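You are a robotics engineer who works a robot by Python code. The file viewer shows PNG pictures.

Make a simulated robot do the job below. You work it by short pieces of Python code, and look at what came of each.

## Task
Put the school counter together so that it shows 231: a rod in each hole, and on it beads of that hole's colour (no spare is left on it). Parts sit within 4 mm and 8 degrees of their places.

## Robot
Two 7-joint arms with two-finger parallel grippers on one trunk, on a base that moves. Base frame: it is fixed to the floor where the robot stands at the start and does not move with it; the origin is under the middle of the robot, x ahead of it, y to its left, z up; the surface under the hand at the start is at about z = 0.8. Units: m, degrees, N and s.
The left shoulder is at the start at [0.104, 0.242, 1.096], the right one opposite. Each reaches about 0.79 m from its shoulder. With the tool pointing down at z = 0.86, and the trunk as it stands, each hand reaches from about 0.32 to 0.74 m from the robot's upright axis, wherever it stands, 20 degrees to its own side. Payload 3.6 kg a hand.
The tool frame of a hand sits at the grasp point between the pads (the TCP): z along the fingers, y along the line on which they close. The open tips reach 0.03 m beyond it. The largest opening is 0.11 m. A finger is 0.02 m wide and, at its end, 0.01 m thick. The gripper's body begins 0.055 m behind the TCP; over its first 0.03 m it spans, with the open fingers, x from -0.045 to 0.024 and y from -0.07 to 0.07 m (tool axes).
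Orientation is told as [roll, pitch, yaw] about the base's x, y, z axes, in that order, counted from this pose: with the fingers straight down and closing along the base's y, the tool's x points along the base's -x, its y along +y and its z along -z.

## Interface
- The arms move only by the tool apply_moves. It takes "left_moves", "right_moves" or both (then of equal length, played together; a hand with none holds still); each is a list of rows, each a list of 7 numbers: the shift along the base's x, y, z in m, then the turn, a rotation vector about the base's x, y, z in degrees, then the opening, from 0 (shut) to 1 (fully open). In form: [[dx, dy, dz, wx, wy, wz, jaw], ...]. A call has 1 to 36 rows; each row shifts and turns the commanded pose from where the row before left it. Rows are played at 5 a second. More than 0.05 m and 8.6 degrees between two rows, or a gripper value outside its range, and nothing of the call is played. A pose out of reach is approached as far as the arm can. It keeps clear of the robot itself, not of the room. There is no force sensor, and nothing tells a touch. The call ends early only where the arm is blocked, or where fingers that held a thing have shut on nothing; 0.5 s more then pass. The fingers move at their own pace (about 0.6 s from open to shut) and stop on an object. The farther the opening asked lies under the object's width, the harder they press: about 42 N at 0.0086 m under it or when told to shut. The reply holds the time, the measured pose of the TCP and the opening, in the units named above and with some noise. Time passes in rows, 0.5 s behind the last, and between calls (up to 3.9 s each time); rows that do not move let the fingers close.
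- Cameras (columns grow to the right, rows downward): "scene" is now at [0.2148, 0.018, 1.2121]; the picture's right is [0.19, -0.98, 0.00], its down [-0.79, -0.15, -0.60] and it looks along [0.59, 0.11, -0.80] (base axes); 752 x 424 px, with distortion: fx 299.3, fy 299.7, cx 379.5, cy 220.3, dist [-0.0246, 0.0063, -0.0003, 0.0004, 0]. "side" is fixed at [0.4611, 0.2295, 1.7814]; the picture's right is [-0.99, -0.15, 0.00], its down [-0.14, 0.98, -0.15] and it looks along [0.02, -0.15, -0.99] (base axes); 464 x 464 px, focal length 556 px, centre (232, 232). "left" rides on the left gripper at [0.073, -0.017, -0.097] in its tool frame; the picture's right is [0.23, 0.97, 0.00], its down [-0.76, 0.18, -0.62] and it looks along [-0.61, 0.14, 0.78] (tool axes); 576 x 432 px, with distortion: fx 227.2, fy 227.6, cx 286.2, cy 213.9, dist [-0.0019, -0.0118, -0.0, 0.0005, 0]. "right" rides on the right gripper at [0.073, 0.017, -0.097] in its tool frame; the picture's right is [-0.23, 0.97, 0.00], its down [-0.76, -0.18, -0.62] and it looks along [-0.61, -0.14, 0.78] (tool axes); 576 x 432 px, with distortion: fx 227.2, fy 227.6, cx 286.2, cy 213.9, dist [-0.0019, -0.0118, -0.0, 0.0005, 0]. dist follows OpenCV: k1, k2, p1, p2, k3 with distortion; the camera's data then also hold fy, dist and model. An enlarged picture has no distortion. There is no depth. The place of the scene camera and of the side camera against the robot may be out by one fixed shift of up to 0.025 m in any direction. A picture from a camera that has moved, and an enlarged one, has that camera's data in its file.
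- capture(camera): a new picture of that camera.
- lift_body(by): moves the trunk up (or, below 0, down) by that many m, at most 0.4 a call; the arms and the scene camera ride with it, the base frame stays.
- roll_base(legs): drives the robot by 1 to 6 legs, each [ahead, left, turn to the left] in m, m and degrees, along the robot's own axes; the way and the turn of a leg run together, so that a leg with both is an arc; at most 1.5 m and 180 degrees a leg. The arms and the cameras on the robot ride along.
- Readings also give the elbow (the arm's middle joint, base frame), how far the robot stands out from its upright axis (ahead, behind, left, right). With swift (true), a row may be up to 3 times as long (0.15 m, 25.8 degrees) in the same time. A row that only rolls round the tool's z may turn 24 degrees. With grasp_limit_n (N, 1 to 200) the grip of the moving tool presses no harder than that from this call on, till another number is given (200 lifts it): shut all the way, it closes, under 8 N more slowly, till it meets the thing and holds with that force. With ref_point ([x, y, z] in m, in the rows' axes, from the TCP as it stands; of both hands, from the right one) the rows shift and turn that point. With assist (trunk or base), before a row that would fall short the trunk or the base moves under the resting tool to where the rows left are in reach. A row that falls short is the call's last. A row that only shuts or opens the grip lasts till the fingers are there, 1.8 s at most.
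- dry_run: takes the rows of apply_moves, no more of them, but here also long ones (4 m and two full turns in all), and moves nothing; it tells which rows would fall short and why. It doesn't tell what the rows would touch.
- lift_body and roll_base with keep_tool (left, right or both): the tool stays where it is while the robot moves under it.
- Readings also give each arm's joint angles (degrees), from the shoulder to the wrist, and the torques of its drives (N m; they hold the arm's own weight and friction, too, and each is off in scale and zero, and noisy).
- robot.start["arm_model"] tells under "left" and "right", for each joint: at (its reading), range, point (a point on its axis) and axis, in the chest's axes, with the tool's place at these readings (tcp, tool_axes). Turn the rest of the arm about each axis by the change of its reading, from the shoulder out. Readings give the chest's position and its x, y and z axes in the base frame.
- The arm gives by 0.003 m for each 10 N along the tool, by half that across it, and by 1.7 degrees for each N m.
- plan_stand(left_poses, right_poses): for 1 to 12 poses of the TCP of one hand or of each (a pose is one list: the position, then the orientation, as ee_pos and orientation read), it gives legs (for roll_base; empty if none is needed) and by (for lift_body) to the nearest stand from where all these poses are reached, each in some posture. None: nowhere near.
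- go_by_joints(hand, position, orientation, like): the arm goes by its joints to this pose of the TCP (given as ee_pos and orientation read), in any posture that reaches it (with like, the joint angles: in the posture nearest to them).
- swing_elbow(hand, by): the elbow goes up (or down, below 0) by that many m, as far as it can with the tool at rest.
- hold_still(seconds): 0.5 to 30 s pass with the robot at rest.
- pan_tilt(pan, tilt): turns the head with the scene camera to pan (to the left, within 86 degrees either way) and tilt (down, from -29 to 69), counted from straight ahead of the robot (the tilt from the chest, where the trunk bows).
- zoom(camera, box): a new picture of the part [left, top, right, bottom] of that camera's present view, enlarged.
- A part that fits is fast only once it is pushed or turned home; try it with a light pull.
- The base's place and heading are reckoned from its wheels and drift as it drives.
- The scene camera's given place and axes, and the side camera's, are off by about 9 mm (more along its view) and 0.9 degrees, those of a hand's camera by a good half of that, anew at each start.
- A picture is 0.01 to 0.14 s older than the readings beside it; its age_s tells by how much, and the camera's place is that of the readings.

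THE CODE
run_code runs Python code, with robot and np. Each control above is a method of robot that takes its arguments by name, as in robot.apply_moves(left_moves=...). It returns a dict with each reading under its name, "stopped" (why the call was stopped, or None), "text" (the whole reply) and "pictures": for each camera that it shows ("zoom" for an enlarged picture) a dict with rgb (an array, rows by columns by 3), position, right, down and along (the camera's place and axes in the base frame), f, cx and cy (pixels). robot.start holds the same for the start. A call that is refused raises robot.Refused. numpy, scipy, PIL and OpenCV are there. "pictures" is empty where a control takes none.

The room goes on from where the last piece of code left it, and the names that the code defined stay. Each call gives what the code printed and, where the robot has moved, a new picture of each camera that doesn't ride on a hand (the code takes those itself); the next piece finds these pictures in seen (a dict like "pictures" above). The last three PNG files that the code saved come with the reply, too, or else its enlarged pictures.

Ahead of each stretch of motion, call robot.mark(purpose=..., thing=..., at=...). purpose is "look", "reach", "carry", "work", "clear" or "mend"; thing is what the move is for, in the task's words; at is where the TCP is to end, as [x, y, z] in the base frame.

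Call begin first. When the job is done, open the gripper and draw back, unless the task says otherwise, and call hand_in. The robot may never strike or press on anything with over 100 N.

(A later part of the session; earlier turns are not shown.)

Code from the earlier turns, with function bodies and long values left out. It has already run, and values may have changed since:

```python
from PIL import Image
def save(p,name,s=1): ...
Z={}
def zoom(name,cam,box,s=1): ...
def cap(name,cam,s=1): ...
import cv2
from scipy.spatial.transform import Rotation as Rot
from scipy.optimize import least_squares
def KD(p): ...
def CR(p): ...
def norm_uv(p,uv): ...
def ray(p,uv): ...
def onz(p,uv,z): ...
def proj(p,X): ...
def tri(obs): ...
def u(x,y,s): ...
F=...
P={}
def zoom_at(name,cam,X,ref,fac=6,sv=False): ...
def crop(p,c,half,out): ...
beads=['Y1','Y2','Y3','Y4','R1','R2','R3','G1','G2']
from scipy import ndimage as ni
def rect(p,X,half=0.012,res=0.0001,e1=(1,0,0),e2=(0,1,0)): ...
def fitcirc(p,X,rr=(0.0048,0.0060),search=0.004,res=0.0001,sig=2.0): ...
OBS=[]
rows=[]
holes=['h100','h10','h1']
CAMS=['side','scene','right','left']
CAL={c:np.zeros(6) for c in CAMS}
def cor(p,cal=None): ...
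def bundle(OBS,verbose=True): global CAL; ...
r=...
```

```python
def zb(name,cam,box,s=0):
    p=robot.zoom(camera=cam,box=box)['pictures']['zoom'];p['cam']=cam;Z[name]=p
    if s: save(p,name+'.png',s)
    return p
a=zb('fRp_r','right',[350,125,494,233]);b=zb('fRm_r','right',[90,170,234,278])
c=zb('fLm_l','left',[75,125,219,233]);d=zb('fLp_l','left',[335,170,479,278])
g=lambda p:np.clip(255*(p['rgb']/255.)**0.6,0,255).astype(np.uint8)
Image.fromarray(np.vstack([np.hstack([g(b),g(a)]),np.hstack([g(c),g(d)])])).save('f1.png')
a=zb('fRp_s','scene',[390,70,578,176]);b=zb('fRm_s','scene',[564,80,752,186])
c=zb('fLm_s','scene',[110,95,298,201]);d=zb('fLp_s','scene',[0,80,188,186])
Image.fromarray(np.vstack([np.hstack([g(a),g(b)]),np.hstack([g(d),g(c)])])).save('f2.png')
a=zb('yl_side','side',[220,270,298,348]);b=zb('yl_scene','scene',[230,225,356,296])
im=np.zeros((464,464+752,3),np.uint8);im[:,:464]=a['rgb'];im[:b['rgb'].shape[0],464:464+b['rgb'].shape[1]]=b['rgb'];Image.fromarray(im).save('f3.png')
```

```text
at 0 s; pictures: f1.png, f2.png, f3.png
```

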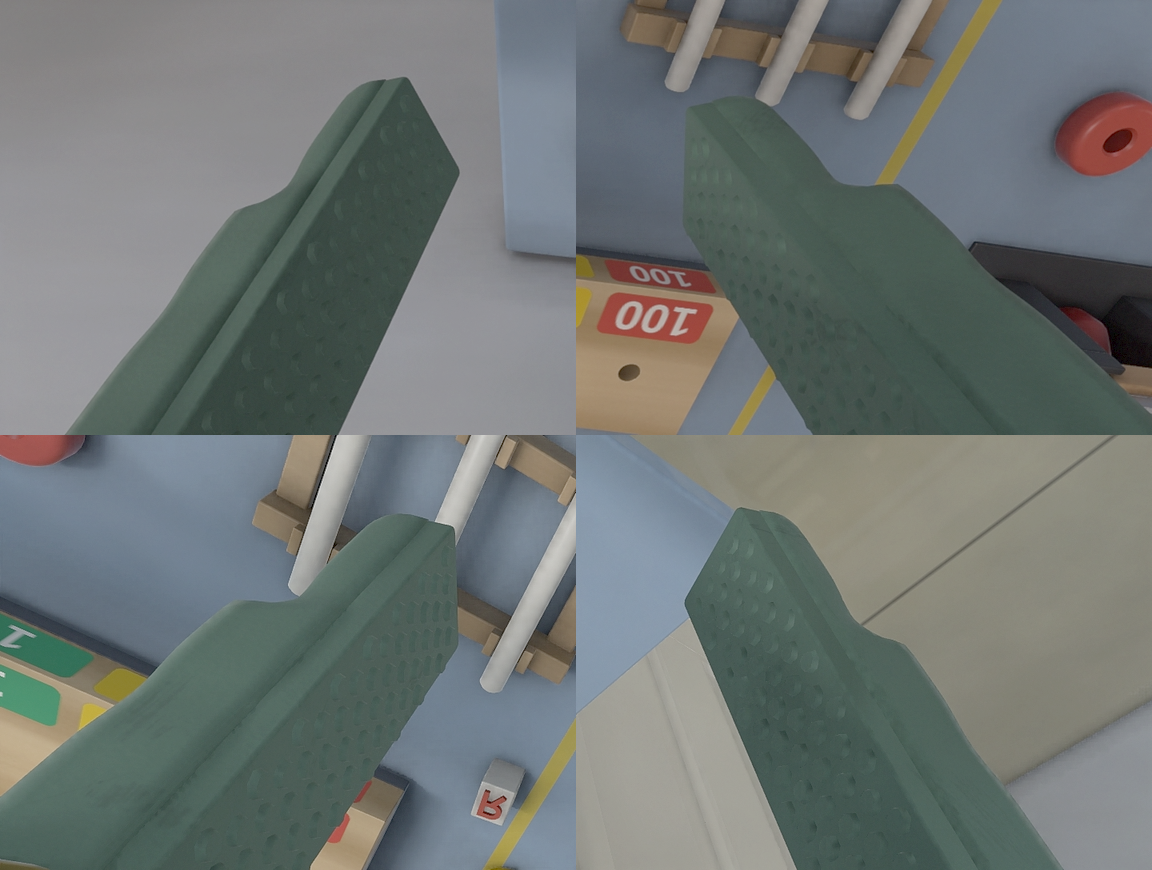

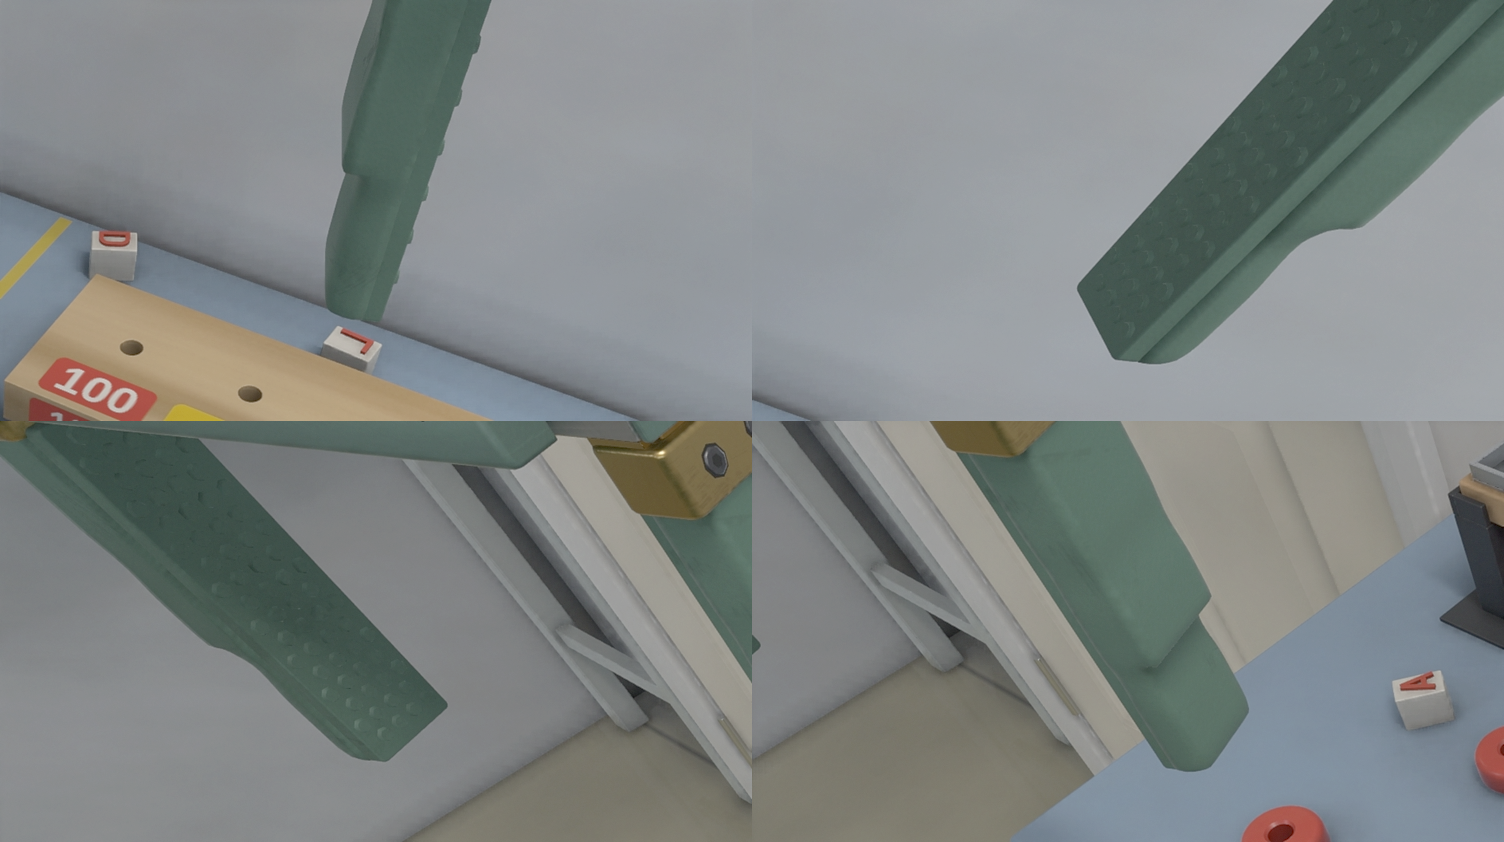

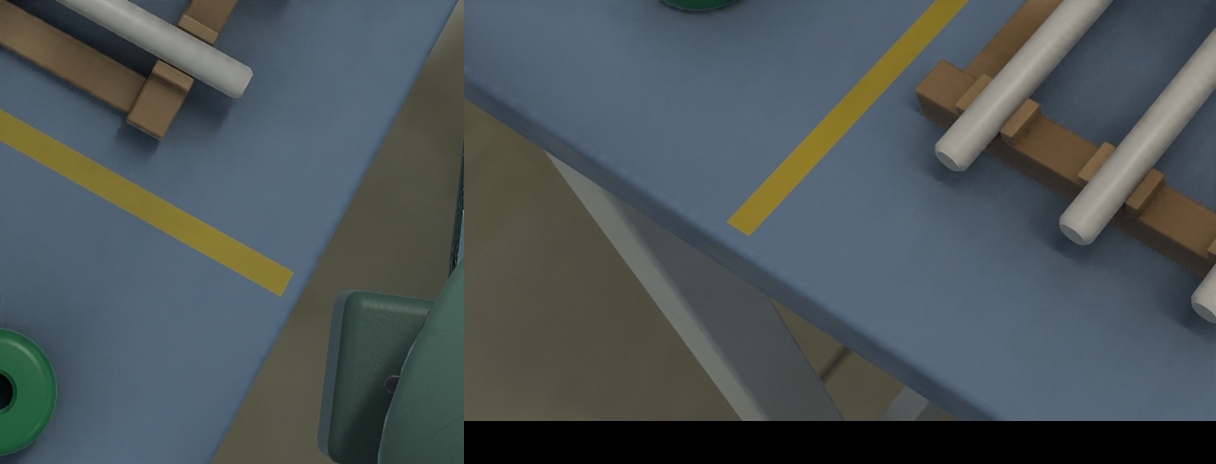

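```python
print([ (n,Z[n]['rgb'].shape) for n in ['fRm_r','fRp_r','fLm_l','fRm_s','fRp_s']])
R0m=np.diag([-1.,1,-1])
def o2R(o): return Rot.from_euler('xyz',o,degrees=True).as_matrix()@R0m
def R2o(R): return Rot.from_matrix(R@R0m).as_euler('xyz',degrees=True)
S0=robot.start
# tool pose from a hand picture's camera pose
for h,n in(('right','R0'),('left','L0')):
    R=o2R(S0[h+'_orientation']);print(h,R.T@(Z[n]['position']-S0[h+'_ee_pos']),'\n',(R.T@CR(Z[n])).T)
FO=[('right',1,-1,'fRm_r',(407,77)),('right',-1,-1,'fRm_r',(460,173)),('right',1,1,'fRp_r',(112,107)),('right',-1,1,'fRp_r',(107,220)),
('left',1,-1,'fLm_l',(455,92)),('left',-1,-1,'fLm_l',(458,207)),('left',1,1,'fLp_l',(162,72)),('left',-1,1,'fLp_l',(108,169)),
('right',-1,-1,'fRm_s',(325,289)),('right',1,-1,'fRm_s',(362,359)),('left',-1,1,'fLp_s',(448,285)),('left',1,1,'fLp_s',(387,341)),('right',1,1,'fRp_s',(381,322))]
for h,sx,sy,n,uv in FO:
    R=o2R(S0[h+'_orientation']);t=np.array(S0[h+'_ee_pos']);o,d=ray(cor(Z[n]),uv);o=R.T@(o-t);d=R.T@d
    print(h,sx,sy,n,(o+d*(0.03-o[2])/d[2])*1000)
OBS+= [('yl1','yl_side',(293.5,272),1.),('yl2','yl_side',(281,296),1.),('yl1','yl_scene',(749-464,236),1.),('yl2','yl_scene',(726-464,222),1.)]
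P['yl1']=np.array([.41,.22,.805]);P['yl2']=P['yl1'].copy()
def bundle(OBS,verbose=True,show=None):
    names=sorted({o[0] for o in OBS})
    key=lambda n:(Z[n]['cam'],)+tuple(np.round(Z[n]['position'],5))
    shots=sorted({key(o[1]) for o in OBS if Z[o[1]]['cam']!='side'})
    N=24+3*len(names)
    x0=np.concatenate([CAL[c] for c in CAMS]+[P[n] for n in names]+[[0.009,0.03,0.055]]+[np.zeros(6)]+[np.zeros(6*len(shots))])
    def un(x): return {c:x[6*i:6*i+6] for i,c in enumerate(CAMS)},{n:x[24+3*i:27+3*i] for i,n in enumerate(names)}
    pics=sorted({o[1] for o in OBS}|{o[3] for o in FO});keys={n:key(n) for n in pics};rep={keys[n]:n for n in pics}
    nu=[norm_uv(Z[n],uv)[0] for f,n,uv,s in OBS];nf=[norm_uv(Z[o[3]],o[4])[0] for o in FO]
    RH={h:o2R(S0[h+'_orientation']) for h in('left','right')}
    def res(x):
        cal,pt=un(x);r=[];sh={k:x[N+9+6*i:N+15+6*i] for i,k in enumerate(shots)}
        cp={}
        for k,n in rep.items():
            q=cor(Z[n],{k[0]:cal[k[0]]+sh.get(k,0)});cp[k]=(q['position'],CR(q))
        for (f,n,uv,s),m in zip(OBS,nu):
            t,R=cp[keys[n]];c=(pt[f]-t)@R;r+=list((c[:2]/c[2]-m)*Z[n]['f']/s)
        w,zt,yy=x[N:N+3]
        for (h,sx,sy,n,uv),m in zip(FO,nf):
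            X=np.array(S0[h+'_ee_pos'])+(x[N+3:N+6] if h=='right' else x[N+6:N+9])+RH[h]@np.array([sx*w,sy*yy,zt])
            t,R=cp[keys[n]];c=(X-t)@R;r+=list((c[:2]/c[2]-m)*Z[n]['f']/2.0)
        r+=[(w-0.009)/0.002,(zt-0.03)/0.002,(yy-0.055)/0.0004]+list(x[N+3:N+9]/0.0004)
        for k,e in sh.items(): r+=list(e[:3]/0.0003)+list(e[3:]/np.radians(0.08))
        for c in CAMS:
            st,sr=(0.010,np.radians(.6)) if c in('side','scene') else (0.0035,np.radians(.35))
            r+=list(cal[c][:3]/st)+list(cal[c][3:]/sr)
        for grp in (beads,holes):
            z=np.array([pt[b][2] for b in grp if b in pt]);r+=list((z-z.mean())/0.0001)
        return np.array(r)
    s=least_squares(res,x0,x_scale=0.001,loss='soft_l1',f_scale=2);cal,pt=un(s.x);CAL.update(cal);P.update(pt)
    cov=np.linalg.inv(s.jac.T@s.jac);sd=np.sqrt(np.diag(cov))
    if verbose:
        for i,c in enumerate(CAMS): print(c,cal[c][:3]*1000,np.degrees(cal[c][3:]),'sd',sd[6*i:6*i+3]*1000)
        for i,n in enumerate(names):
            if show is None or n in show: print(n,pt[n],sd[24+3*i:27+3*i]*1000)
        print('finger',s.x[N:N+9]*1000)
        for i,k in enumerate(shots): e=s.x[N+9+6*i:N+15+6*i];print('shot',k[0],(e[:3]*1000).round(2),np.degrees(e[3:]).round(2))
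        rr=s.fun[:2*len(OBS)].reshape(-1,2);print('rms',np.sqrt((rr**2).mean()),[(o[0],o[1],r.round(1)) for o,r in zip(OBS,rr) if np.abs(r).max()>2.5]);print('fing res',s.fun[2*len(OBS):2*len(OBS)+2*len(FO)].round(1))
        print('spacing',np.linalg.norm(P['h100']-P['h1']))
bundle(OBS)
def retri():
  for k in ['cFR','cBR','cBL','cFL','r1a','r1b','r2a','r2b','r3a','r3b']:
    X,r=tri([(cor(Z[n]),uv) for n,uv in F[k][:2]]);P[k]=X;print(k,X,np.array(r))
retri()
```

```text
[('fRm_r', (435, 576, 3)), ('fRp_r', (435, 576, 3)), ('fLm_l', (435, 576, 3)), ('fRm_s', (421, 752, 3)), ('fRp_s', (421, 752, 3))]
right [ 0.072   0.0168 -0.0973] 
 [[-0.2262  0.9741  0.    ]
 [-0.7608 -0.1767 -0.6244]
 [-0.6082 -0.1412  0.7811]]
left [ 0.0739 -0.0164 -0.0976] 
 [[ 0.2262  0.9741  0.0007]
 [-0.7613  0.1773 -0.6236]
 [-0.6075  0.1404  0.7818]]
right 1 -1 fRm_r [  9.9512 -64.3749  30.    ]
right -1 -1 fRm_r [-10.9414 -64.6299  30.    ]
right 1 1 fRp_r [ 9.7388 55.8176 30.    ]
right -1 1 fRp_r [-9.8913 55.4698 30.    ]
left 1 -1 fLm_l [  9.0195 -60.9515  30.    ]
left -1 -1 fLm_l [-10.6848 -61.1498  30.    ]
left 1 1 fLp_l [ 8.2709 57.5427 30.    ]
left -1 1 fLp_l [-12.5826  57.6307  30.    ]
right -1 -1 fRm_s [-16.9007 -68.8805  30.    ]
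right 1 -1 fRm_s [  2.7037 -68.8736  30.    ]
left -1 1 fLp_s [-13.3398  64.1965  30.    ]
left 1 1 fLp_s [ 6.3261 64.0263 30.    ]
right 1 1 fRp_s [ 2.548 49.69  30.   ]
side [-0.0259 17.3485  3.3859] [ 0.0952 -0.3723  0.8152] sd [3.0361 2.7614 2.587 ]
scene [-15.8748  -3.0385   8.9787] [ 0.2456 -0.7539  0.3618] sd [0.7428 1.3503 1.7461]
right [ 1.4986 -0.0661  4.7173] [ 0.5187  0.187  -0.4964] sd [0.5469 1.3792 1.7178]
left [-0.003   0.6941  7.6436] [-0.0258  0.2778 -0.1973] sd [0.5427 1.3714 1.7207]
G1 [ 0.5961 -0.1878  0.8181] [1.0699 0.8619 2.2558]
G2 [0.4849 0.2804 0.8181] [0.7196 0.6111 2.2526]
R1 [ 0.4625 -0.0298  0.8181] [0.6958 0.4685 2.2505]
R2 [0.5074 0.3412 0.8181] [0.796  0.7536 2.2541]
R3 [0.5757 0.2576 0.8181] [0.8956 0.6197 2.2522]
Y1 [ 0.3526 -0.0707  0.8181] [0.611  0.5312 2.2504]
Y2 [ 0.492  -0.1423  0.8181] [0.8286 0.6976 2.2544]
Y3 [0.6819 0.145  0.8181] [1.1412 0.5712 2.2528]
Y4 [0.7823 0.21   0.8181] [1.405  0.7459 2.2543]
h1 [ 0.6027 -0.0694  0.8369] [0.9649 0.5964 2.2425]
h10 [ 0.6243 -0.0136  0.8369] [0.995  0.5389 2.2435]
h100 [0.646  0.0423 0.8369] [1.0267 0.5175 2.2433]
yl1 [0.4036 0.2355 0.8036] [0.6504 0.5855 2.3424]
yl2 [0.4063 0.2428 0.8038] [0.6545 0.5971 2.339 ]
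finger [ 9.4109 26.6169 55.718  -0.1792  0.019   0.793   0.088  -0.0836 -0.5614]
shot left [-0.    0.01  0.04] [-0.    0.01 -0.01]
shot right [ 0.01 -0.    0.03] [ 0.02  0.01 -0.02]
shot scene [-0.01 -0.    0.01] [ 0.   -0.01  0.01]
rms 0.21811353110013637 []
fing res [ 0.1 -0.3 -0.3 -1.7 -0.7  0.6  0.1  2.  -0.4  0.4  0.   1.2 -0.5 -0.4  0.1 -2.2 -0.4 -0.  -0.3  0.7 -0.5 -0.3 -1.  -0.5 -0.4  0.1]
spacing 0.11978903538811773
cFR [ 0.542  -0.0887  0.837 ] [0.1 0.1]
cBR [ 0.6249 -0.1207  0.8365] [0.2 0.2]
cBL [0.697  0.0652 0.8367] [0.4 0.4]
cFL [0.6134 0.0971 0.8376] [0.1 0.1]
r1a [0.5068 0.0669 0.8218] [0.1 0.1]
r1b [0.3957 0.1101 0.8231] [0.3 0.3]
r2a [0.5215 0.1041 0.8215] [0.1 0.1]
r2b [0.4103 0.1474 0.8228] [0.5 0.5]
r3a [0.5358 0.1416 0.822 ] [0.2 0.2]
r3b [0.4248 0.1845 0.822 ] [0.5 0.5]
at 0 s; pictures: none, as the robot has not moved
```

```python
from scipy.spatial.transform import Slerp
from scipy.interpolate import PchipInterpolator
CMD={h:[np.array(S0[h+'_ee_pos']),o2R(S0[h+'_orientation']),1.0] for h in('left','right')}
LAST=S0
def row(a,b,j): return list(b[0]-a[0])+list(np.degrees(Rot.from_matrix(b[1]@a[1].T).as_rotvec()))+[j]
def dry(h,poses,start=None):
    a=start or CMD[h];rows=[]
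    for b in poses: rows.append([float(v) for v in row(a,b,0.5)]);a=b
    r=robot.dry_run(**{h+'_moves':rows});print(r['text']);return r
ryaw=np.degrees(np.arctan2(*(P['r1a']+P['r2a']+P['r3a']-P['r1b']-P['r2b']-P['r3b'])[[1,0]]));print(ryaw)
rd=np.array([np.cos(np.radians(ryaw)),np.sin(np.radians(ryaw)),0])
for th in (30,45):
  for k,hh in (('r3','h100'),('r1','h1')):
    c=(P[k+'a']+P[k+'b'])/2;R=o2R([0,th,ryaw]);g=c+0.015*rd-R[:,2]*0.018
    R2=o2R([0,th-90,20]);q=P[hh]+[0,0,0.085]-R2[:,2]*0.018
    print('---',th,k)
    dry('right',[(g+[0,0,.08],R),(g,R),(g+[0,0,.08],R),(q,R2),(q-[0,0,.04],R2)])
```

```text
-21.220529291240208
--- 30 r3
right hand would fall short: row 1, 2, 3, 5 (row 1: joint 2 at its end (1 is at the shoulder); short by 0.008 m and 1.0 degrees; another posture of the arm reaches the last pose; with assist the robot looks for a place from which the rows are in reach)
--- 30 r1
right hand would fall short: row 4, 5 (row 4: joint 5 at its end (1 is at the shoulder); short by 0.016 m and 8.0 degrees; another posture of the arm reaches the last pose; with assist the robot looks for a place from which the rows are in reach)
--- 45 r3
right hand would fall short: row 1, 2, 3, 4 (row 1: joint 2 at its end (1 is at the shoulder); short by 0.034 m and 6.0 degrees; another posture of the arm reaches the last pose; with assist the robot looks for a place from which the rows are in reach)
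--- 45 r1
every row is in reach
at 0 s; pictures: scene, side
```

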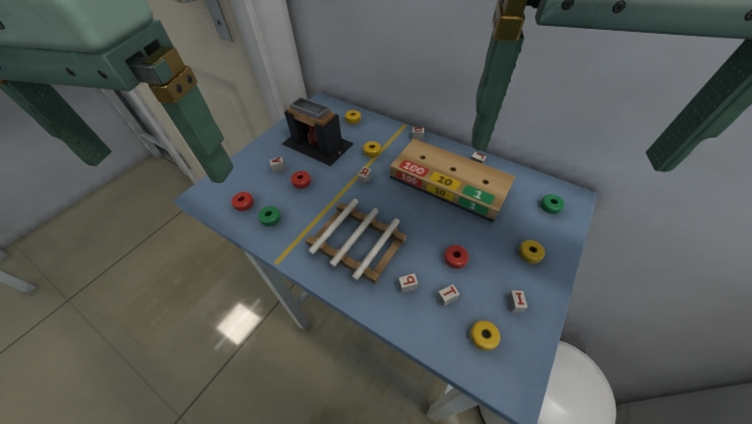

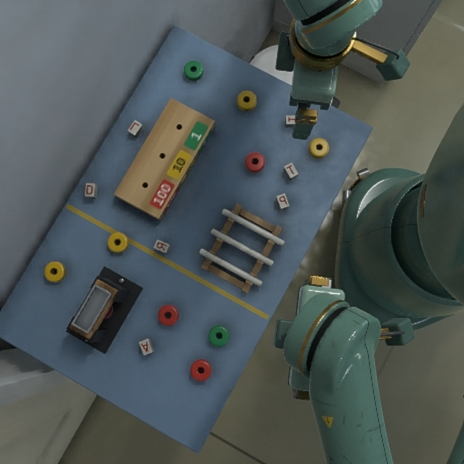

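```python
AM=S0['arm_model']
def fk(h,q,st=None):
    m=AM[h];st=st or LAST;R=np.eye(3);t=np.zeros(3);pts=[];axs=[]
    for i in range(7):
        p=np.array(m['point'][i]);a=np.array(m['axis'][i]);a/=np.linalg.norm(a)
        pts.append(R@p+t);axs.append(R@a)
        Ri=Rot.from_rotvec(a*np.radians(q[i]-m['at'][i])).as_matrix();t=t+R@(p-Ri@p);R=R@Ri
    C=np.array(st['chest axes']).T;c=np.array(st['chest position'])
    T=np.array(m['tool_axes']).T
    return C@(R@np.array(m['tcp'])+t)+c,C@R@T,np.array(pts)@C.T+c,np.array(axs)@C.T
for h in('left','right'):
    t,R,pts,ax=fk(h,S0[h+'_joint angles']);print(h,t,R2o(R));print(pts)
for th in (35,45):
  for yw in (-21,-45):
   for k,hh in (('r3','h100'),('r1','h1')):
    c=(P[k+'a']+P[k+'b'])/2;R=o2R([0,th,ryaw]);g=c+0.015*rd-R[:,2]*0.018
    R2=o2R([0,th-90,yw]);q=P[hh]+[0,0,0.085]-R2[:,2]*0.018
    print('---',th,yw,k)
    dry('left',[(g+[0,0,.08],R),(g,R),(g+[0,0,.08],R),(q,R2),(q-[0,0,.04],R2)])
```

```text
left [0.3666 0.256  1.0619] [-0.0579 -0.0556 -0.0129]
[[0.1037 0.1731 1.0944]
 [0.1037 0.2411 1.0944]
 [0.1389 0.3251 1.116 ]
 [0.2436 0.5082 1.1798]
 [0.2984 0.4355 1.2123]
 [0.3665 0.2562 1.2519]
 [0.3665 0.2562 1.1969]]
right [ 0.4059 -0.0631  1.0916] [ 0.0067  0.0696 -0.1254]
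[[ 0.1037 -0.1743  1.0944]
 [ 0.1037 -0.2423  1.0944]
 [ 0.1749 -0.2815  1.1409]
 [ 0.3517 -0.3462  1.2554]
 [ 0.3857 -0.2577  1.2744]
 [ 0.4062 -0.0631  1.2816]
 [ 0.4062 -0.0631  1.2266]]
--- 35 -21 r3
left hand would fall short: row 1, 2, 3 (row 1: joint 5 at its end (1 is at the shoulder); short by 0.056 m and 10.0 degrees; another posture of the arm reaches the last pose; with assist the robot looks for a place from which the rows are in reach)
--- 35 -21 r1
left hand would fall short: row 1, 2, 3, 4, 5 (row 1: joint 5 at its end (1 is at the shoulder); short by 0.064 m and 11.0 degrees; another posture of the arm reaches the last pose; with assist the robot looks for a place from which the rows are in reach)
--- 35 -45 r3
left hand would fall short: row 1, 2, 3 (row 1: joint 5 at its end (1 is at the shoulder); short by 0.056 m and 10.0 degrees; another posture of the arm reaches the last pose; with assist the robot looks for a place from which the rows are in reach)
--- 35 -45 r1
left hand would fall short: row 1, 2, 3 (row 1: joint 5 at its end (1 is at the shoulder); short by 0.064 m and 11.0 degrees; another posture of the arm reaches the last pose; with assist the robot looks for a place from which the rows are in reach)
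--- 45 -21 r3
left hand would fall short: row 1, 2, 3, 4 (row 1: joint 5 at its end (1 is at the shoulder); short by 0.121 m and 27.0 degrees; another posture of the arm reaches the last pose; with assist the robot looks for a place from which the rows are in reach)
--- 45 -21 r1
left hand would fall short: row 1, 2, 3, 4 (row 1: joint 5 at its end (1 is at the shoulder); short by 0.138 m and 27.0 degrees; another posture of the arm reaches the last pose; with assist the robot looks for a place from which the rows are in reach)
--- 45 -45 r3
left hand would fall short: row 1, 2, 3, 4 (row 1: joint 5 at its end (1 is at the shoulder); short by 0.121 m and 27.0 degrees; another posture of the arm reaches the last pose; with assist the robot looks for a place from which the rows are in reach)
--- 45 -45 r1
left hand would fall short: row 1, 2, 3, 4 (row 1: joint 5 at its end (1 is at the shoulder); short by 0.138 m and 27.0 degrees; another posture of the arm reaches the last pose; with assist the robot looks for a place from which the rows are in reach)
at 0 s; pictures: scene, side
```

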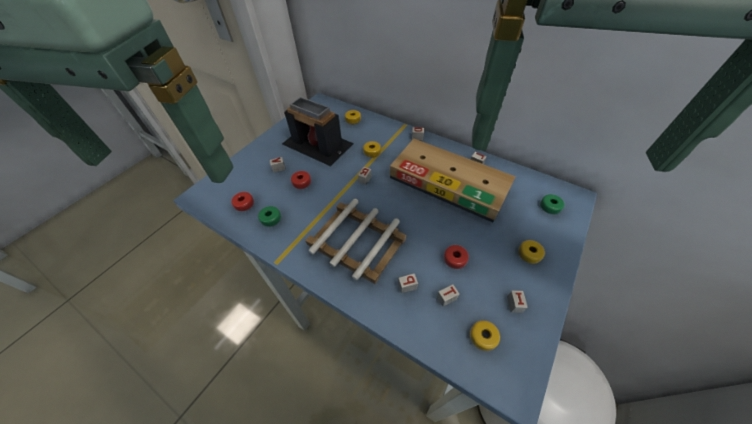

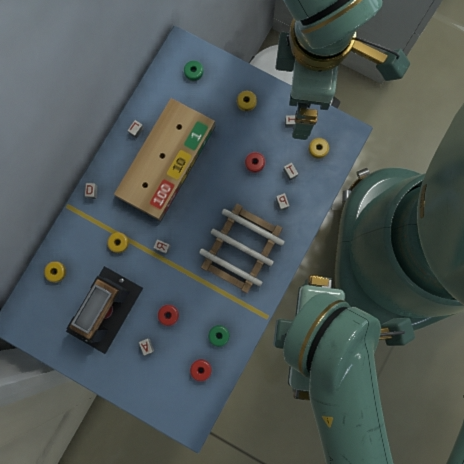

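```python
def jac(h,q,st=None):
    t,R,pts,ax=fk(h,q,st);return np.vstack([np.cross(ax,t-pts).T,ax.T]),t,R,pts
def ik(h,pos,R,q0,st=None,it=60,nul=0.15):
    q=np.array(q0,float);rg=np.array(AM[h]['range'])
    for k in range(it):
        J,t,Rc,pts=jac(h,q,st);e=np.r_[pos-t,Rot.from_matrix(R@Rc.T).as_rotvec()]
        Jp=J.T@np.linalg.inv(J@J.T+1e-5*np.eye(6));dq=np.degrees(Jp@e)
        g=np.exp(np.clip(-(q-rg[:,0])/15,-20,2))-np.exp(np.clip(-(rg[:,1]-q)/15,-20,2))
        if k<it-5: dq+= (np.eye(7)-Jp@J)@np.clip(g*60*nul*3,-4,4)
        m=np.abs(dq).max();q+=dq*min(1,10/max(m,1e-9))
    return q,np.linalg.norm(e),np.minimum(q-rg[:,0],rg[:,1]-q).min(),pts[3]
def interp(a,b,n):
    s=Slerp([0,1],Rot.from_matrix([a[1],b[1]]));return [(a[0]+(b[0]-a[0])*t,s(t).as_matrix()) for t in np.linspace(0,1,n+1)[1:]]
def sim(h,poses,q0=None,start=None,st=None):
    q=q0 if q0 is not None else LAST[h+'_joint angles'];a=start or CMD[h]
    for b in poses:
        mm=999
        for p_,R_ in interp(a,b,4): q,e,m,el=ik(h,p_,R_,q,st,it=16);mm=min(mm,m)
        print('  ',q.round(0),'err %.3f margin %.0f (path %.0f)'%(e,m,mm),'elbow',el.round(2));a=b
    return q
for h,yws in (('right',(0,20)),('left',(-21,))):
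 for th in (20,30,45):
  for yw in yws:
   for k,hh in (('r3','h100'),('r1','h1')):
    c=(P[k+'a']+P[k+'b'])/2;R=o2R([0,th,ryaw]);g=c+0.015*rd-R[:,2]*0.018
    R2=o2R([0,th-90,yw]);q=P[hh]+[0,0,0.085]-R2[:,2]*0.018
    print('---',h,th,yw,k)
    sim(h,[(g,R),(q-[0,0,.03],R2)])
```

```text
--- right 20 0 r3
   [  97.  -25.  -99.   29. -102.  105. -139.] err 0.000 margin -2 (path -2) elbow [ 0.37 -0.08  1.06]
   [ 113.   -4. -125.   90. -181.   91.  -84.] err 0.000 margin -17 (path -17) elbow [ 0.41 -0.19  1.13]
--- right 20 0 r1
   [  98.   -2.  -96.   69. -103.   98. -120.] err 0.000 margin 21 (path 21) elbow [ 0.41 -0.2   1.06]
   [ 114.   16. -127.  115. -197.  102.  -86.] err 0.000 margin -33 (path -33) elbow [ 0.41 -0.31  1.13]
--- right 20 20 r3
   [  97.  -25.  -99.   29. -102.  105. -139.] err 0.000 margin -2 (path -2) elbow [ 0.37 -0.08  1.06]
   [ 101.   14. -111.   98. -194.   72.  -97.] err 0.000 margin -30 (path -30) elbow [ 0.41 -0.29  1.07]
--- right 20 20 r1
   [  98.   -2.  -96.   69. -103.   98. -120.] err 0.000 margin 21 (path 21) elbow [ 0.41 -0.2   1.06]
   [  96.   37. -108.  118. -202.   72. -102.] err 0.000 margin -38 (path -38) elbow [ 0.37 -0.41  1.05]
--- right 30 0 r3
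   [  96.  -26. -100.   21.  -94.  112. -150.] err 0.021 margin -3 (path -3) elbow [ 0.35 -0.06  1.05]
   [ 114.   -2. -120.   88. -167.   84.  -90.] err 0.000 margin -3 (path -3) elbow [ 0.41 -0.21  1.13]
--- right 30 0 r1
   [  95.   -3.  -95.   60.  -97.  103. -131.] err 0.000 margin 20 (path 20) elbow [ 0.41 -0.2   1.05]
   [ 114.   20. -120.  114. -182.   94.  -92.] err 0.000 margin -18 (path -18) elbow [ 0.4  -0.32  1.13]
--- right 30 20 r3
   [  96.  -26. -100.   21.  -94.  112. -150.] err 0.021 margin -3 (path -3) elbow [ 0.35 -0.06  1.05]
   [ 106.   13. -110.   96. -175.   67. -103.] err 0.000 margin -11 (path -11) elbow [ 0.41 -0.28  1.09]
--- right 30 20 r1
   [  95.   -3.  -95.   60.  -97.  103. -131.] err 0.000 margin 20 (path 20) elbow [ 0.41 -0.2   1.05]
   [ 102.   36. -107.  117. -183.   70. -108.] err 0.000 margin -19 (path -19) elbow [ 0.37 -0.4   1.08]
--- right 45 0 r3
   [  95.  -29. -102.    9.  -88.  125. -165.] err 0.100 margin -6 (path -6) elbow [ 0.37 -0.09  1.05]
   [  92.  -64.  -96.  -60. -104.   45. -185.] err 0.000 margin -62 (path -62) elbow [0.21 0.05 1.07]
--- right 45 0 r1
   [  92.   -8.  -96.   42.  -90.  115. -149.] err 0.000 margin 15 (path 15) elbow [ 0.4  -0.17  1.03]
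   [ 115.   22. -114.  109. -158.   84. -102.] err 0.000 margin 6 (path 6) elbow [ 0.4  -0.33  1.14]
--- right 45 20 r3
   [  95.  -29. -102.    9.  -88.  125. -165.] err 0.100 margin -6 (path -6) elbow [ 0.37 -0.09  1.05]
   [  93.  -61.  -95.  -66.  -76.   52. -230.] err 0.000 margin -68 (path -68) elbow [0.22 0.05 1.07]
--- right 45 20 r1
   [  92.   -8.  -96.   42.  -90.  115. -149.] err 0.000 margin 15 (path 15) elbow [ 0.4  -0.17  1.03]
   [ 110.   32. -108.  112. -155.   67. -120.] err 0.000 margin 9 (path 9) elbow [ 0.38 -0.39  1.12]
--- left 20 -21 r3
   [  99.   28.  -97.   87.  139. -119.   78.] err 0.000 margin 25 (path 11) elbow [0.39 0.36 1.07]
   [ 71.  31. -75. 107.  19. -65.  86.] err 0.000 margin 37 (path 33) elbow [0.35 0.38 0.95]
--- left 20 -21 r1
   [  98.   19.  -96.   88.  139. -117.   88.] err 0.000 margin 25 (path 11) elbow [0.41 0.31 1.06]
   [ 78.  14. -87. 103.  21. -82. 103.] err 0.000 margin 37 (path 36) elbow [0.38 0.29 0.96]
--- left 30 -21 r3
   [ 100.   22. -103.   75.  152. -127.   77.] err 0.000 margin 12 (path 8) elbow [0.4  0.33 1.07]
   [ 78.  30. -76. 106.  38. -71.  82.] err 0.000 margin 38 (path 38) elbow [0.36 0.37 0.98]
--- left 30 -21 r1
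   [  99.   13. -101.   77.  152. -125.   86.] err 0.000 margin 12 (path 9) elbow [0.41 0.29 1.06]
   [ 83.  13. -86. 102.  38. -85.  99.] err 0.000 margin 36 (path 36) elbow [0.4  0.28 0.99]
--- left 45 -21 r3
   [ 101.   10. -114.   55.  175. -144.   79.] err 0.000 margin -11 (path -11) elbow [0.41 0.27 1.07]
   [ 86.  27. -77.  99.  63. -80.  77.] err 0.000 margin 45 (path 19) elbow [0.38 0.35 1.01]
--- left 45 -21 r1
   [ 100.    3. -111.   57.  176. -141.   86.] err 0.000 margin -12 (path -12) elbow [0.42 0.23 1.06]
   [ 90.  10. -85.  95.  62. -89.  94.] err 0.000 margin 33 (path 18) elbow [0.41 0.27 1.02]
at 0 s; pictures: none, as the robot has not moved
```

```python
ld=np.array([-rd[1],rd[0],0]);c2=(P['r2a']+P['r2b'])/2
loc=lambda X:np.array([(X-c2)@rd,(X-c2)@ld,X[2]])
for a,b in [((465,122),(838,333)),((440,173),(800,315)),((415,75),(872,283)),((465,98),(848,316)),((770,266),(702,531)),((818,292),(673,573)),((378,136),(820,244)),((426,160),(797,275))]:
    X,r=tri([(cor(Z['side_rods']),u(*a,2)),(cor(Z['scene_rods']),u(*b,1.5))]);print(loc(X),np.array(r))
for uv in [(176,27),(0,332),(372,127),(201,451)]: X=onz(cor(Z['side0']),uv,.803);print('table',X,loc(X))
for k in beads+holes+['cFR','cBL','r1a','r1b','r2a','r2b','r3a','r3b']: print(k,loc(P[k]))
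for th in (25,30):
  for yw in (-45,):
   for k,hh in (('r3','h100'),('r1','h1')):
    c=(P[k+'a']+P[k+'b'])/2;R=o2R([0,th,ryaw]);g=c+0.015*rd-R[:,2]*0.018
    R2=o2R([0,th-90,yw]);q=P[hh]+[0,0,0.085]-R2[:,2]*0.018
    print('---',th,yw,k)
    dry('left',[(g+[0,0,.08],R),(g,R),(g+[0,0,.04],R),(q,R2),(q-[0,0,.04],R2)])
zb('lh','side',[265,265,425,425],2);zb('rh','side',[265,0,425,160],2)
```

```text
[ 0.0326 -0.0624  0.8086] [0.2 0.2]
[ 0.0323 -0.0513  0.8081] [0.6 0.6]
[ 0.0452 -0.0646  0.8167] [0.2 0.2]
[ 0.0338 -0.0648  0.817 ] [0.3 0.3]
[-0.0348 -0.0646  0.8167] [0.4 0.4]
[-0.0459 -0.0645  0.8151] [0.2 0.2]
[ 0.0452 -0.0494  0.8222] [0.3 0.3]
[ 0.0343 -0.0494  0.8223] [0. 0.]
table [ 0.6426 -0.2734  0.803 ] [ 0.3091 -0.3081  0.803 ]
table [0.8611 0.3247 0.803 ] [0.2964 0.3285 0.803 ]
table [ 0.26  -0.126  0.803] [-0.1009 -0.3092  0.803 ]
table [0.4891 0.4722 0.803 ] [-0.1038  0.3314  0.803 ]
Y1 [-0.0346 -0.2241  0.8181]
Y2 [ 0.1213 -0.2404  0.8181]
Y3 [0.1943 0.0962 0.8181]
Y4 [0.2644 0.1931 0.8181]
R1 [ 0.0531 -0.1462  0.8181]
R2 [-0.0393  0.2159  0.8181]
R3 [0.0546 0.1626 0.8181]
G1 [ 0.2348 -0.2451  0.8181]
G2 [-0.0383  0.1511  0.8181]
h100 [ 0.198  -0.0126  0.8369]
h10 [ 0.1981 -0.0725  0.8369]
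h1 [ 0.1982 -0.1324  0.8369]
cFR [ 0.1485 -0.1723  0.837 ]
cBL [0.2373 0.0272 0.8367]
r1a [ 0.0594 -0.0401  0.8218]
r1b [-0.0598 -0.04    0.8231]
r2a [ 0.0597 -0.0001  0.8215]
r2b [-0.0597  0.0001  0.8228]
r3a [0.0594 0.0401 0.822 ]
r3b [-0.0596  0.0399  0.822 ]
--- 25 -45 r3
every row is in reach
--- 25 -45 r1
every row is in reach
--- 30 -45 r3
every row is in reach
--- 30 -45 r1
every row is in reach
at 0 s; pictures: scene, side, lh.png, rh.png
```

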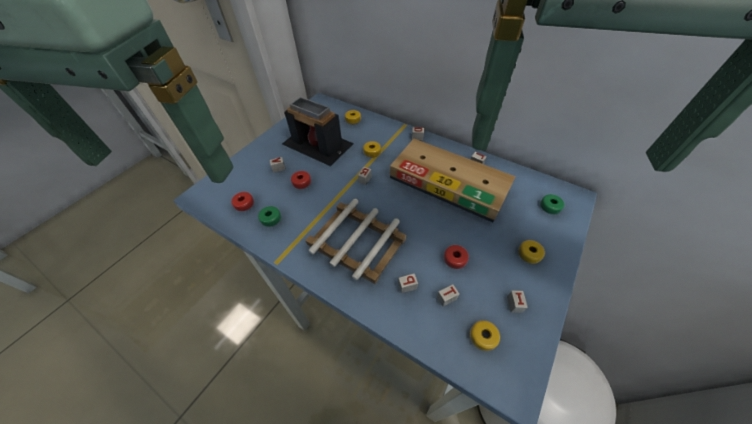

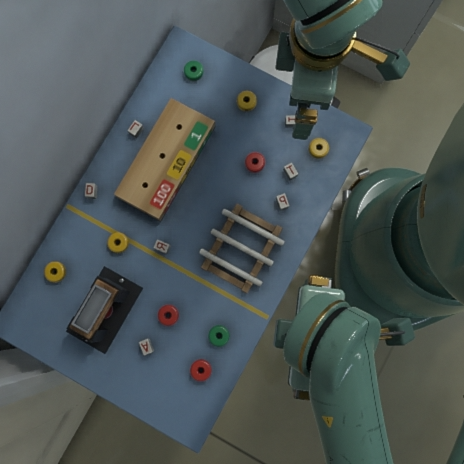

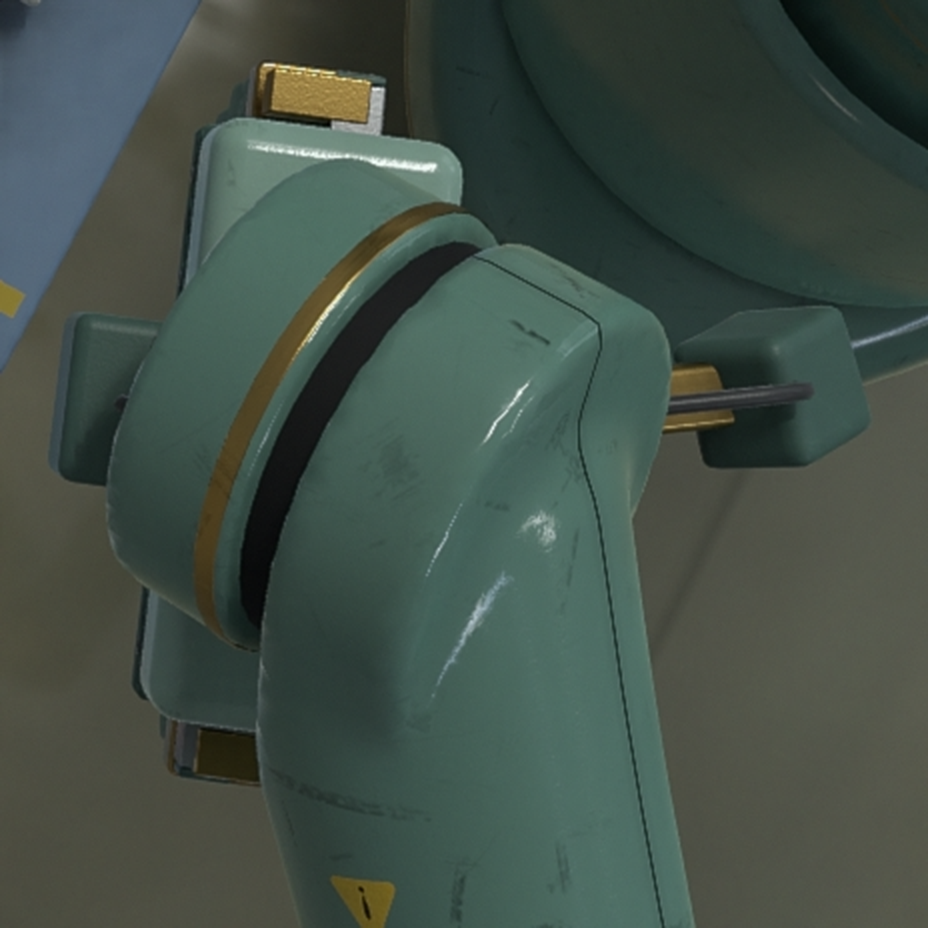

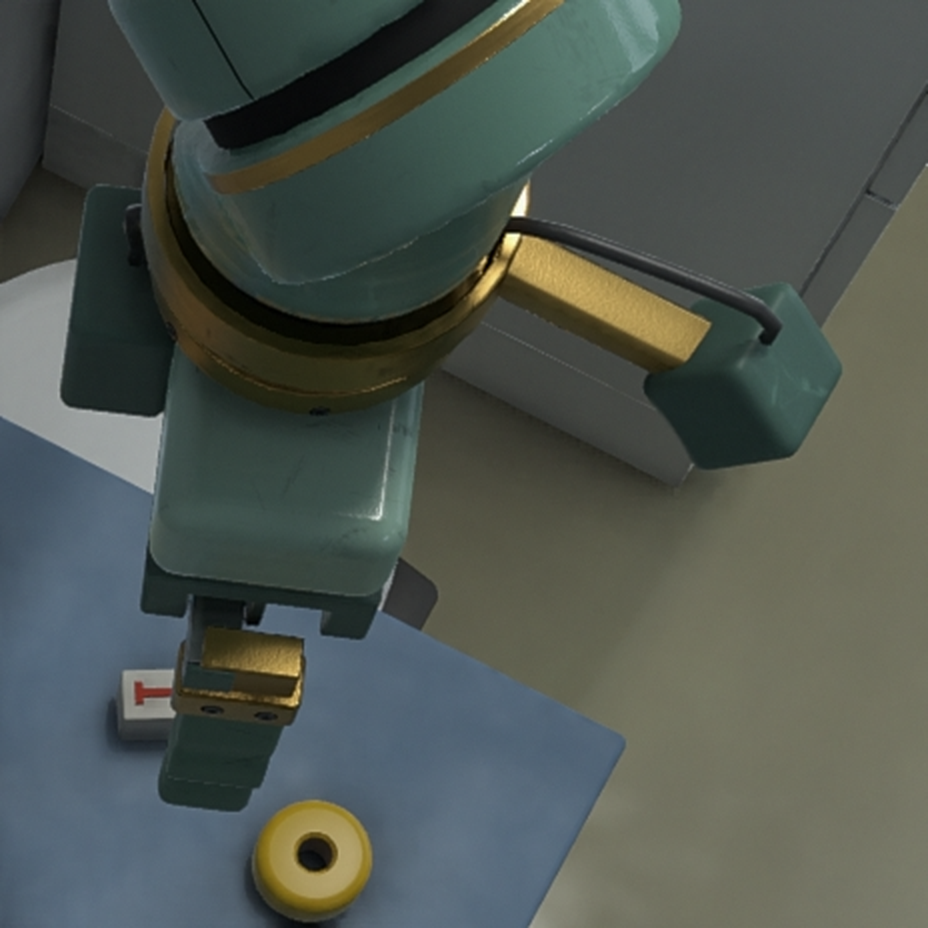

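```python
def mkrows(h,wps,v=0.04,w=7.5,nmin=2):
    a=CMD[h];W=[a]+[list(x) for x in wps]
    T=[0]
    for x,y in zip(W[:-1],W[1:]):
        r=row(x,y,0);T.append(T[-1]+max(np.linalg.norm(r[:3])/(y[3] if len(y)>3 else v),np.linalg.norm(r[3:6])/w,0.3))
    T=np.array(T);Y=np.array([np.r_[x[0],Rot.from_matrix(x[1]@a[1].T).as_rotvec(),x[2]] for x in W])
    f=PchipInterpolator(T,Y);n=max(nmin,int(np.ceil(T[-1])))
    while True:
        wt=np.ones(n)
        if n>=5: wt[0]=wt[-1]=.4;wt[1]=wt[-2]=.8
        elif n>=3: wt[0]=wt[-1]=.6
        ts=np.cumsum(wt)/wt.sum()*T[-1];prev=a;rows=[]
        for y in f(ts):
            b=(y[:3],Rot.from_rotvec(y[3:6]).as_matrix()@a[1]);rows.append([float(k) for k in row(prev,b,float(np.clip(y[6],0,1)))]);prev=b
        A=np.array(rows)
        if np.linalg.norm(A[:,:3],axis=1).max()<0.048 and np.linalg.norm(A[:,3:6],axis=1).max()<8.4: return rows
        n+=1
def status(h,r):
    t=np.array(r[h+'_ee_pos']);R=o2R(r[h+'_orientation'])
    print(h,'t=%.1f'%r['time'],'stopped:',r['stopped'],'pos',t,'err mm',((t-CMD[h][0])*1000).round(1),'deg',np.degrees(Rot.from_matrix(R@CMD[h][1].T).as_rotvec()).round(2),'grip',r[h+'_grip_width'],'\n   q',r[h+'_joint angles'],'tau',r[h+'_joint torques'],'chest',r['chest position'])
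def go(h,wps,v=0.04,w=7.5,nmin=2,check=True,**kw):
    global LAST
    rows=mkrows(h,wps,v,w,nmin);assert len(rows)<=36,len(rows)
    if check:
        d=robot.dry_run(**{h+'_moves':rows})
        if 'every row is in reach' not in d['text']: raise RuntimeError(d['text'])
    r=robot.apply_moves(**{h+'_moves':rows},**kw);LAST=r;CMD[h]=[np.array(wps[-1][0],float),wps[-1][1],wps[-1][2]]
    status(h,r)
    if r['stopped']: print(r['text'])
    return r
def mark(p,t,at): robot.mark(purpose=p,thing=t,at=[float(x) for x in at])
up=lambda z:np.array([0,0,z])
Rp=o2R([0,30,ryaw])
def rodgrasp(k):
    c=(P[k+'a']+P[k+'b'])/2;c[2]=np.mean([P[a+b][2] for a in('r1','r2','r3') for b in 'ab']);return c+0.016*rd-Rp[:,2]*0.020
g=rodgrasp('r1');mark('reach','rod for the 1 hole',g)
r=go('left',[(g+up(.06),Rp,0.26)])
print(r['text'],r['pictures'].keys())
def cap(name,cam,s=0):
    p=robot.capture(camera=cam)['pictures'][cam];p['cam']=cam;Z[name]=p
    if s: save(p,name+'.png',s)
    return p
cap('left1','left',2);
```

```text
left t=2.5 stopped: None pos [0.4743 0.0789 0.8992] err mm [-1.2 -0.1 -0.3] deg [-0.04 -0.09  0.02] grip 0.0287 
   q [105.8, 14.1, -99.0, 79.4, 161.7, -130.6, 92.2] tau [15.45, 1.18, 6.99, -0.41, 0.28, 0.05, -0.04] chest [0.085, -0.0007, 1.0988]
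time: 2.5
left_ee_pos: [0.4743, 0.0789, 0.8992]
left_orientation: [0.0, 29.9, -21.2]
left_grip_width: 0.0287
left_joint angles: [105.8, 14.1, -99.0, 79.4, 161.7, -130.6, 92.2]
left_joint torques: [15.45, 1.18, 6.99, -0.41, 0.28, 0.05, -0.04]
left_elbow: [0.4122, 0.2914, 1.105]
right_ee_pos: [0.4065, -0.062, 1.0915]
right_orientation: [0.1, 0.1, -0.1]
right_grip_width: 0.11
right_joint angles: [136.8, 24.7, -91.6, 108.5, -94.3, 112.5, -132.8]
right_joint torques: [11.07, 0.77, 5.6, -3.34, -0.04, 0.07, 0.05]
right_elbow: [0.3516, -0.3448, 1.2551]
left joints allow a turn about the tool's z of: [280.0, -90.0]
trunk travel left (down, up): [-0.213, 0.55]
robot x, y, heading: [-0.001, -0.0016, -0.0]
stands out: [0.622, 0.27, 0.358, 0.401]
chest position: [0.085, -0.0007, 1.0988]
chest axes: [[0.9716, 0.0, -0.2365], [0.0001, 1.0, 0.0001], [0.2365, -0.0001, 0.9716]]
head pan, tilt: [10.7, 53.4] dict_keys([])
at 2 s; pictures: scene, side, left1.png
```

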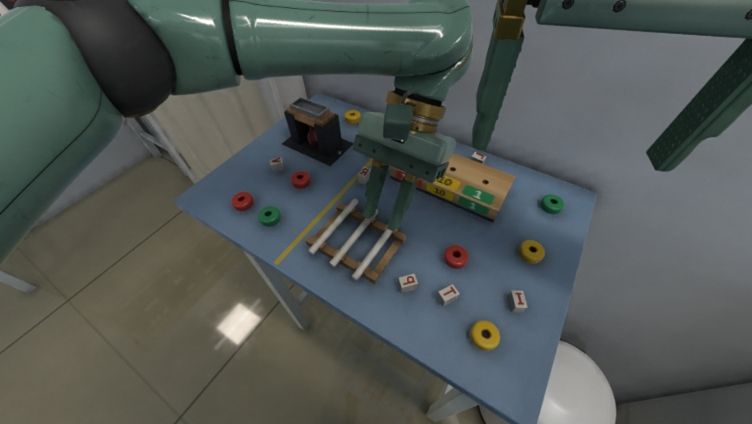

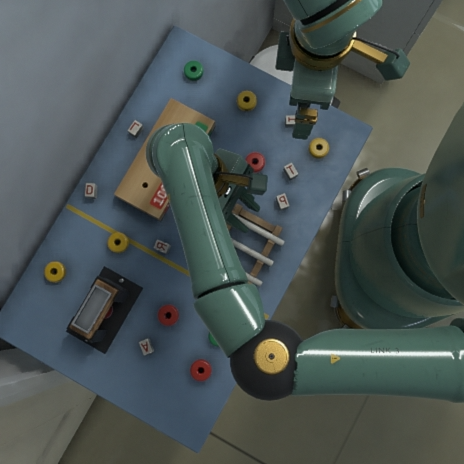

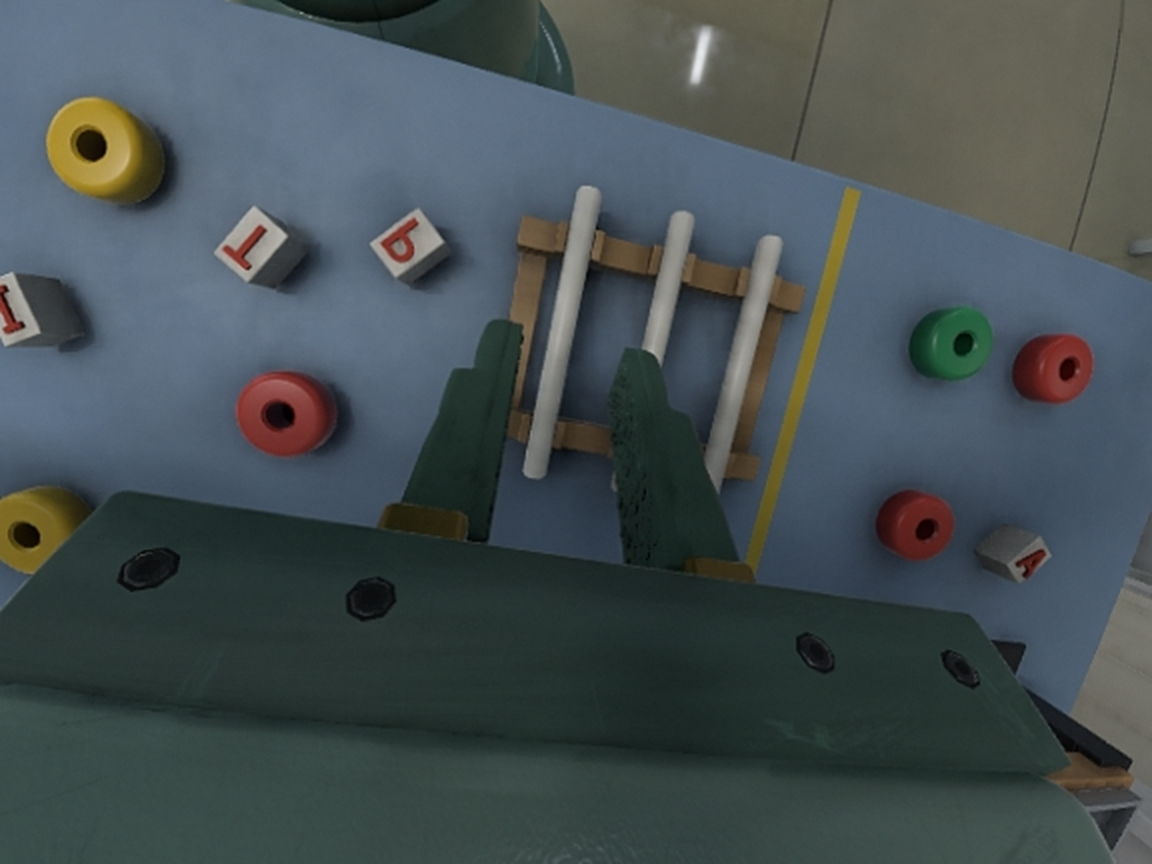

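```python
def mount(h):
    s=-1 if h=='left' else 1
    M=np.array([[-s*0.2262,0.9741,0],[-0.7608,-s*0.1767,-0.6244],[-0.6082,-s*0.1412,0.7811]]).T
    U,_,Vt=np.linalg.svd(M);return np.array([0.073,s*0.0169,-0.0974]),U@Vt
def toolpose(p):
    t,M=mount(p['cam']);U,_,Vt=np.linalg.svd(CR(p));R=U@Vt@M.T;return np.array(p['position'])-R@t,R
def addobs(ref,feats,add=True,search=0.004,fn='obs.png'):
    cam=Z[ref]['cam'];row=[]
    for b in feats:
        nm=f'{b}_{ref}';p=zoom_at(nm,cam,P[b],cor(Z[ref]));C,r,s,v=fitcirc(cor(p),P[b],search=search);row.append(v)
        print(nm,((C-P[b])*1000).round(2),round(r*1000,2),round(s,2))
        if add: OBS.append((b,nm,proj(cor(p),C)[0],0.7))
    Image.fromarray(np.hstack(row)).save(fn)
t,R=toolpose(Z['left1']);print(t,R2o(R),CMD['left'][0]);t,R=toolpose(Z['L0']);print(t,R2o(R));t,R=toolpose(Z['R0']);print(t,R2o(R))
addobs('left1',['Y1','Y2','R1','G2','R2','R3'])
bundle(OBS);retri()
```

```text
[0.4731 0.077  0.9003] [  0.1117  29.9645 -21.1227] [0.4755 0.079  0.8995]
[0.3667 0.2572 1.0635] [-0.0536  0.0489  0.0993]
[ 0.4074 -0.0618  1.0911] [ 0.0992  0.0993 -0.0995]
Y1_left1 [ 2.1  -2.55  0.  ] 5.6 0.95
Y2_left1 [ 1.57 -2.25  0.  ] 5.57 0.82
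R1_left1 [ 1.67 -2.7   0.  ] 5.57 0.85
G2_left1 [ 1.35 -4.2   0.  ] 5.57 0.76
R2_left1 [ 1.15 -4.2   0.  ] 5.6 0.59
R3_left1 [ 0.9  -4.17  0.  ] 5.55 0.73
side [ 0.5513 18.8372  4.5988] [ 0.1655 -0.4194  0.8361] sd [2.9663 2.7297 2.2024]
scene [-15.9243  -0.8263  10.9073] [ 0.2299 -0.7005  0.3657] sd [0.7566 0.8577 1.1234]
right [ 1.0084 -1.9702  6.8577] [ 0.5149  0.1362 -0.504 ] sd [0.5982 0.9357 1.0545]
left [ 1.3343 -1.6578 10.3182] [-0.043   0.2465 -0.1786] sd [0.5392 0.6796 1.0347]
G1 [ 0.5968 -0.1893  0.8138] [0.9326 0.8652 1.0342]
G2 [0.4852 0.2807 0.8138] [0.655  0.5368 1.0267]
R1 [ 0.4627 -0.0306  0.8138] [0.6056 0.508  1.0295]
R2 [0.5078 0.3417 0.8138] [0.727  0.6371 1.027 ]
R3 [0.5764 0.2577 0.8137] [0.7948 0.5484 1.0291]
Y1 [ 0.3524 -0.0715  0.8138] [0.5353 0.5678 1.0246]
Y2 [ 0.4923 -0.1435  0.8138] [0.715  0.7176 1.0274]
Y3 [0.6828 0.1448 0.8138] [0.9973 0.5603 1.0349]
Y4 [0.7837 0.2099 0.8138] [1.2379 0.6957 1.0338]
h1 [ 0.6034 -0.0704  0.8327] [0.8479 0.6292 1.0893]
h10 [ 0.625  -0.0143  0.8327] [0.8745 0.5748 1.0916]
h100 [0.6467 0.0417 0.8327] [0.9034 0.5455 1.0916]
yl1 [0.4036 0.2356 0.7992] [0.594  0.5413 1.1825]
yl2 [0.4063 0.243  0.7995] [0.599  0.5492 1.1776]
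finger [ 9.4364 29.907  55.828  -0.3283 -0.5507  0.9184 -0.0057  0.3487 -0.9063]
shot left [-0.62  0.08  0.02] [ 0.01 -0.03 -0.03]
shot left [ 0.65 -0.09  0.03] [-0.01  0.04  0.02]
shot right [ 0.01 -0.01  0.04] [ 0.02  0.01 -0.02]
shot scene [-0.01 -0.    0.01] [ 0.   -0.01  0.01]
rms 0.24725878696709513 []
fing res [ 0.3 -0.5 -0.  -1.8 -0.6  0.4  0.3  1.9 -0.8  0.6 -0.3  1.4 -0.5 -0.3  0.  -2.1 -0.6 -0.2 -0.4  0.6 -0.6 -0.2 -1.  -0.3 -0.1 -0. ]
spacing 0.12019559374232903
cFR [ 0.5424 -0.0896  0.8329] [0.1 0.1]
cBR [ 0.6257 -0.1218  0.8324] [0.2 0.2]
cBL [0.698  0.0647 0.8325] [0.4 0.4]
cFL [0.6141 0.0967 0.8334] [0.1 0.1]
r1a [0.5071 0.0664 0.8175] [0.1 0.1]
r1b [0.3957 0.1098 0.8188] [0.3 0.3]
r2a [0.5219 0.1038 0.8172] [0.1 0.1]
r2b [0.4104 0.1473 0.8186] [0.5 0.5]
r3a [0.5362 0.1414 0.8177] [0.2 0.2]
r3b [0.4249 0.1845 0.8177] [0.5 0.5]
at 2 s; pictures: obs.png
```

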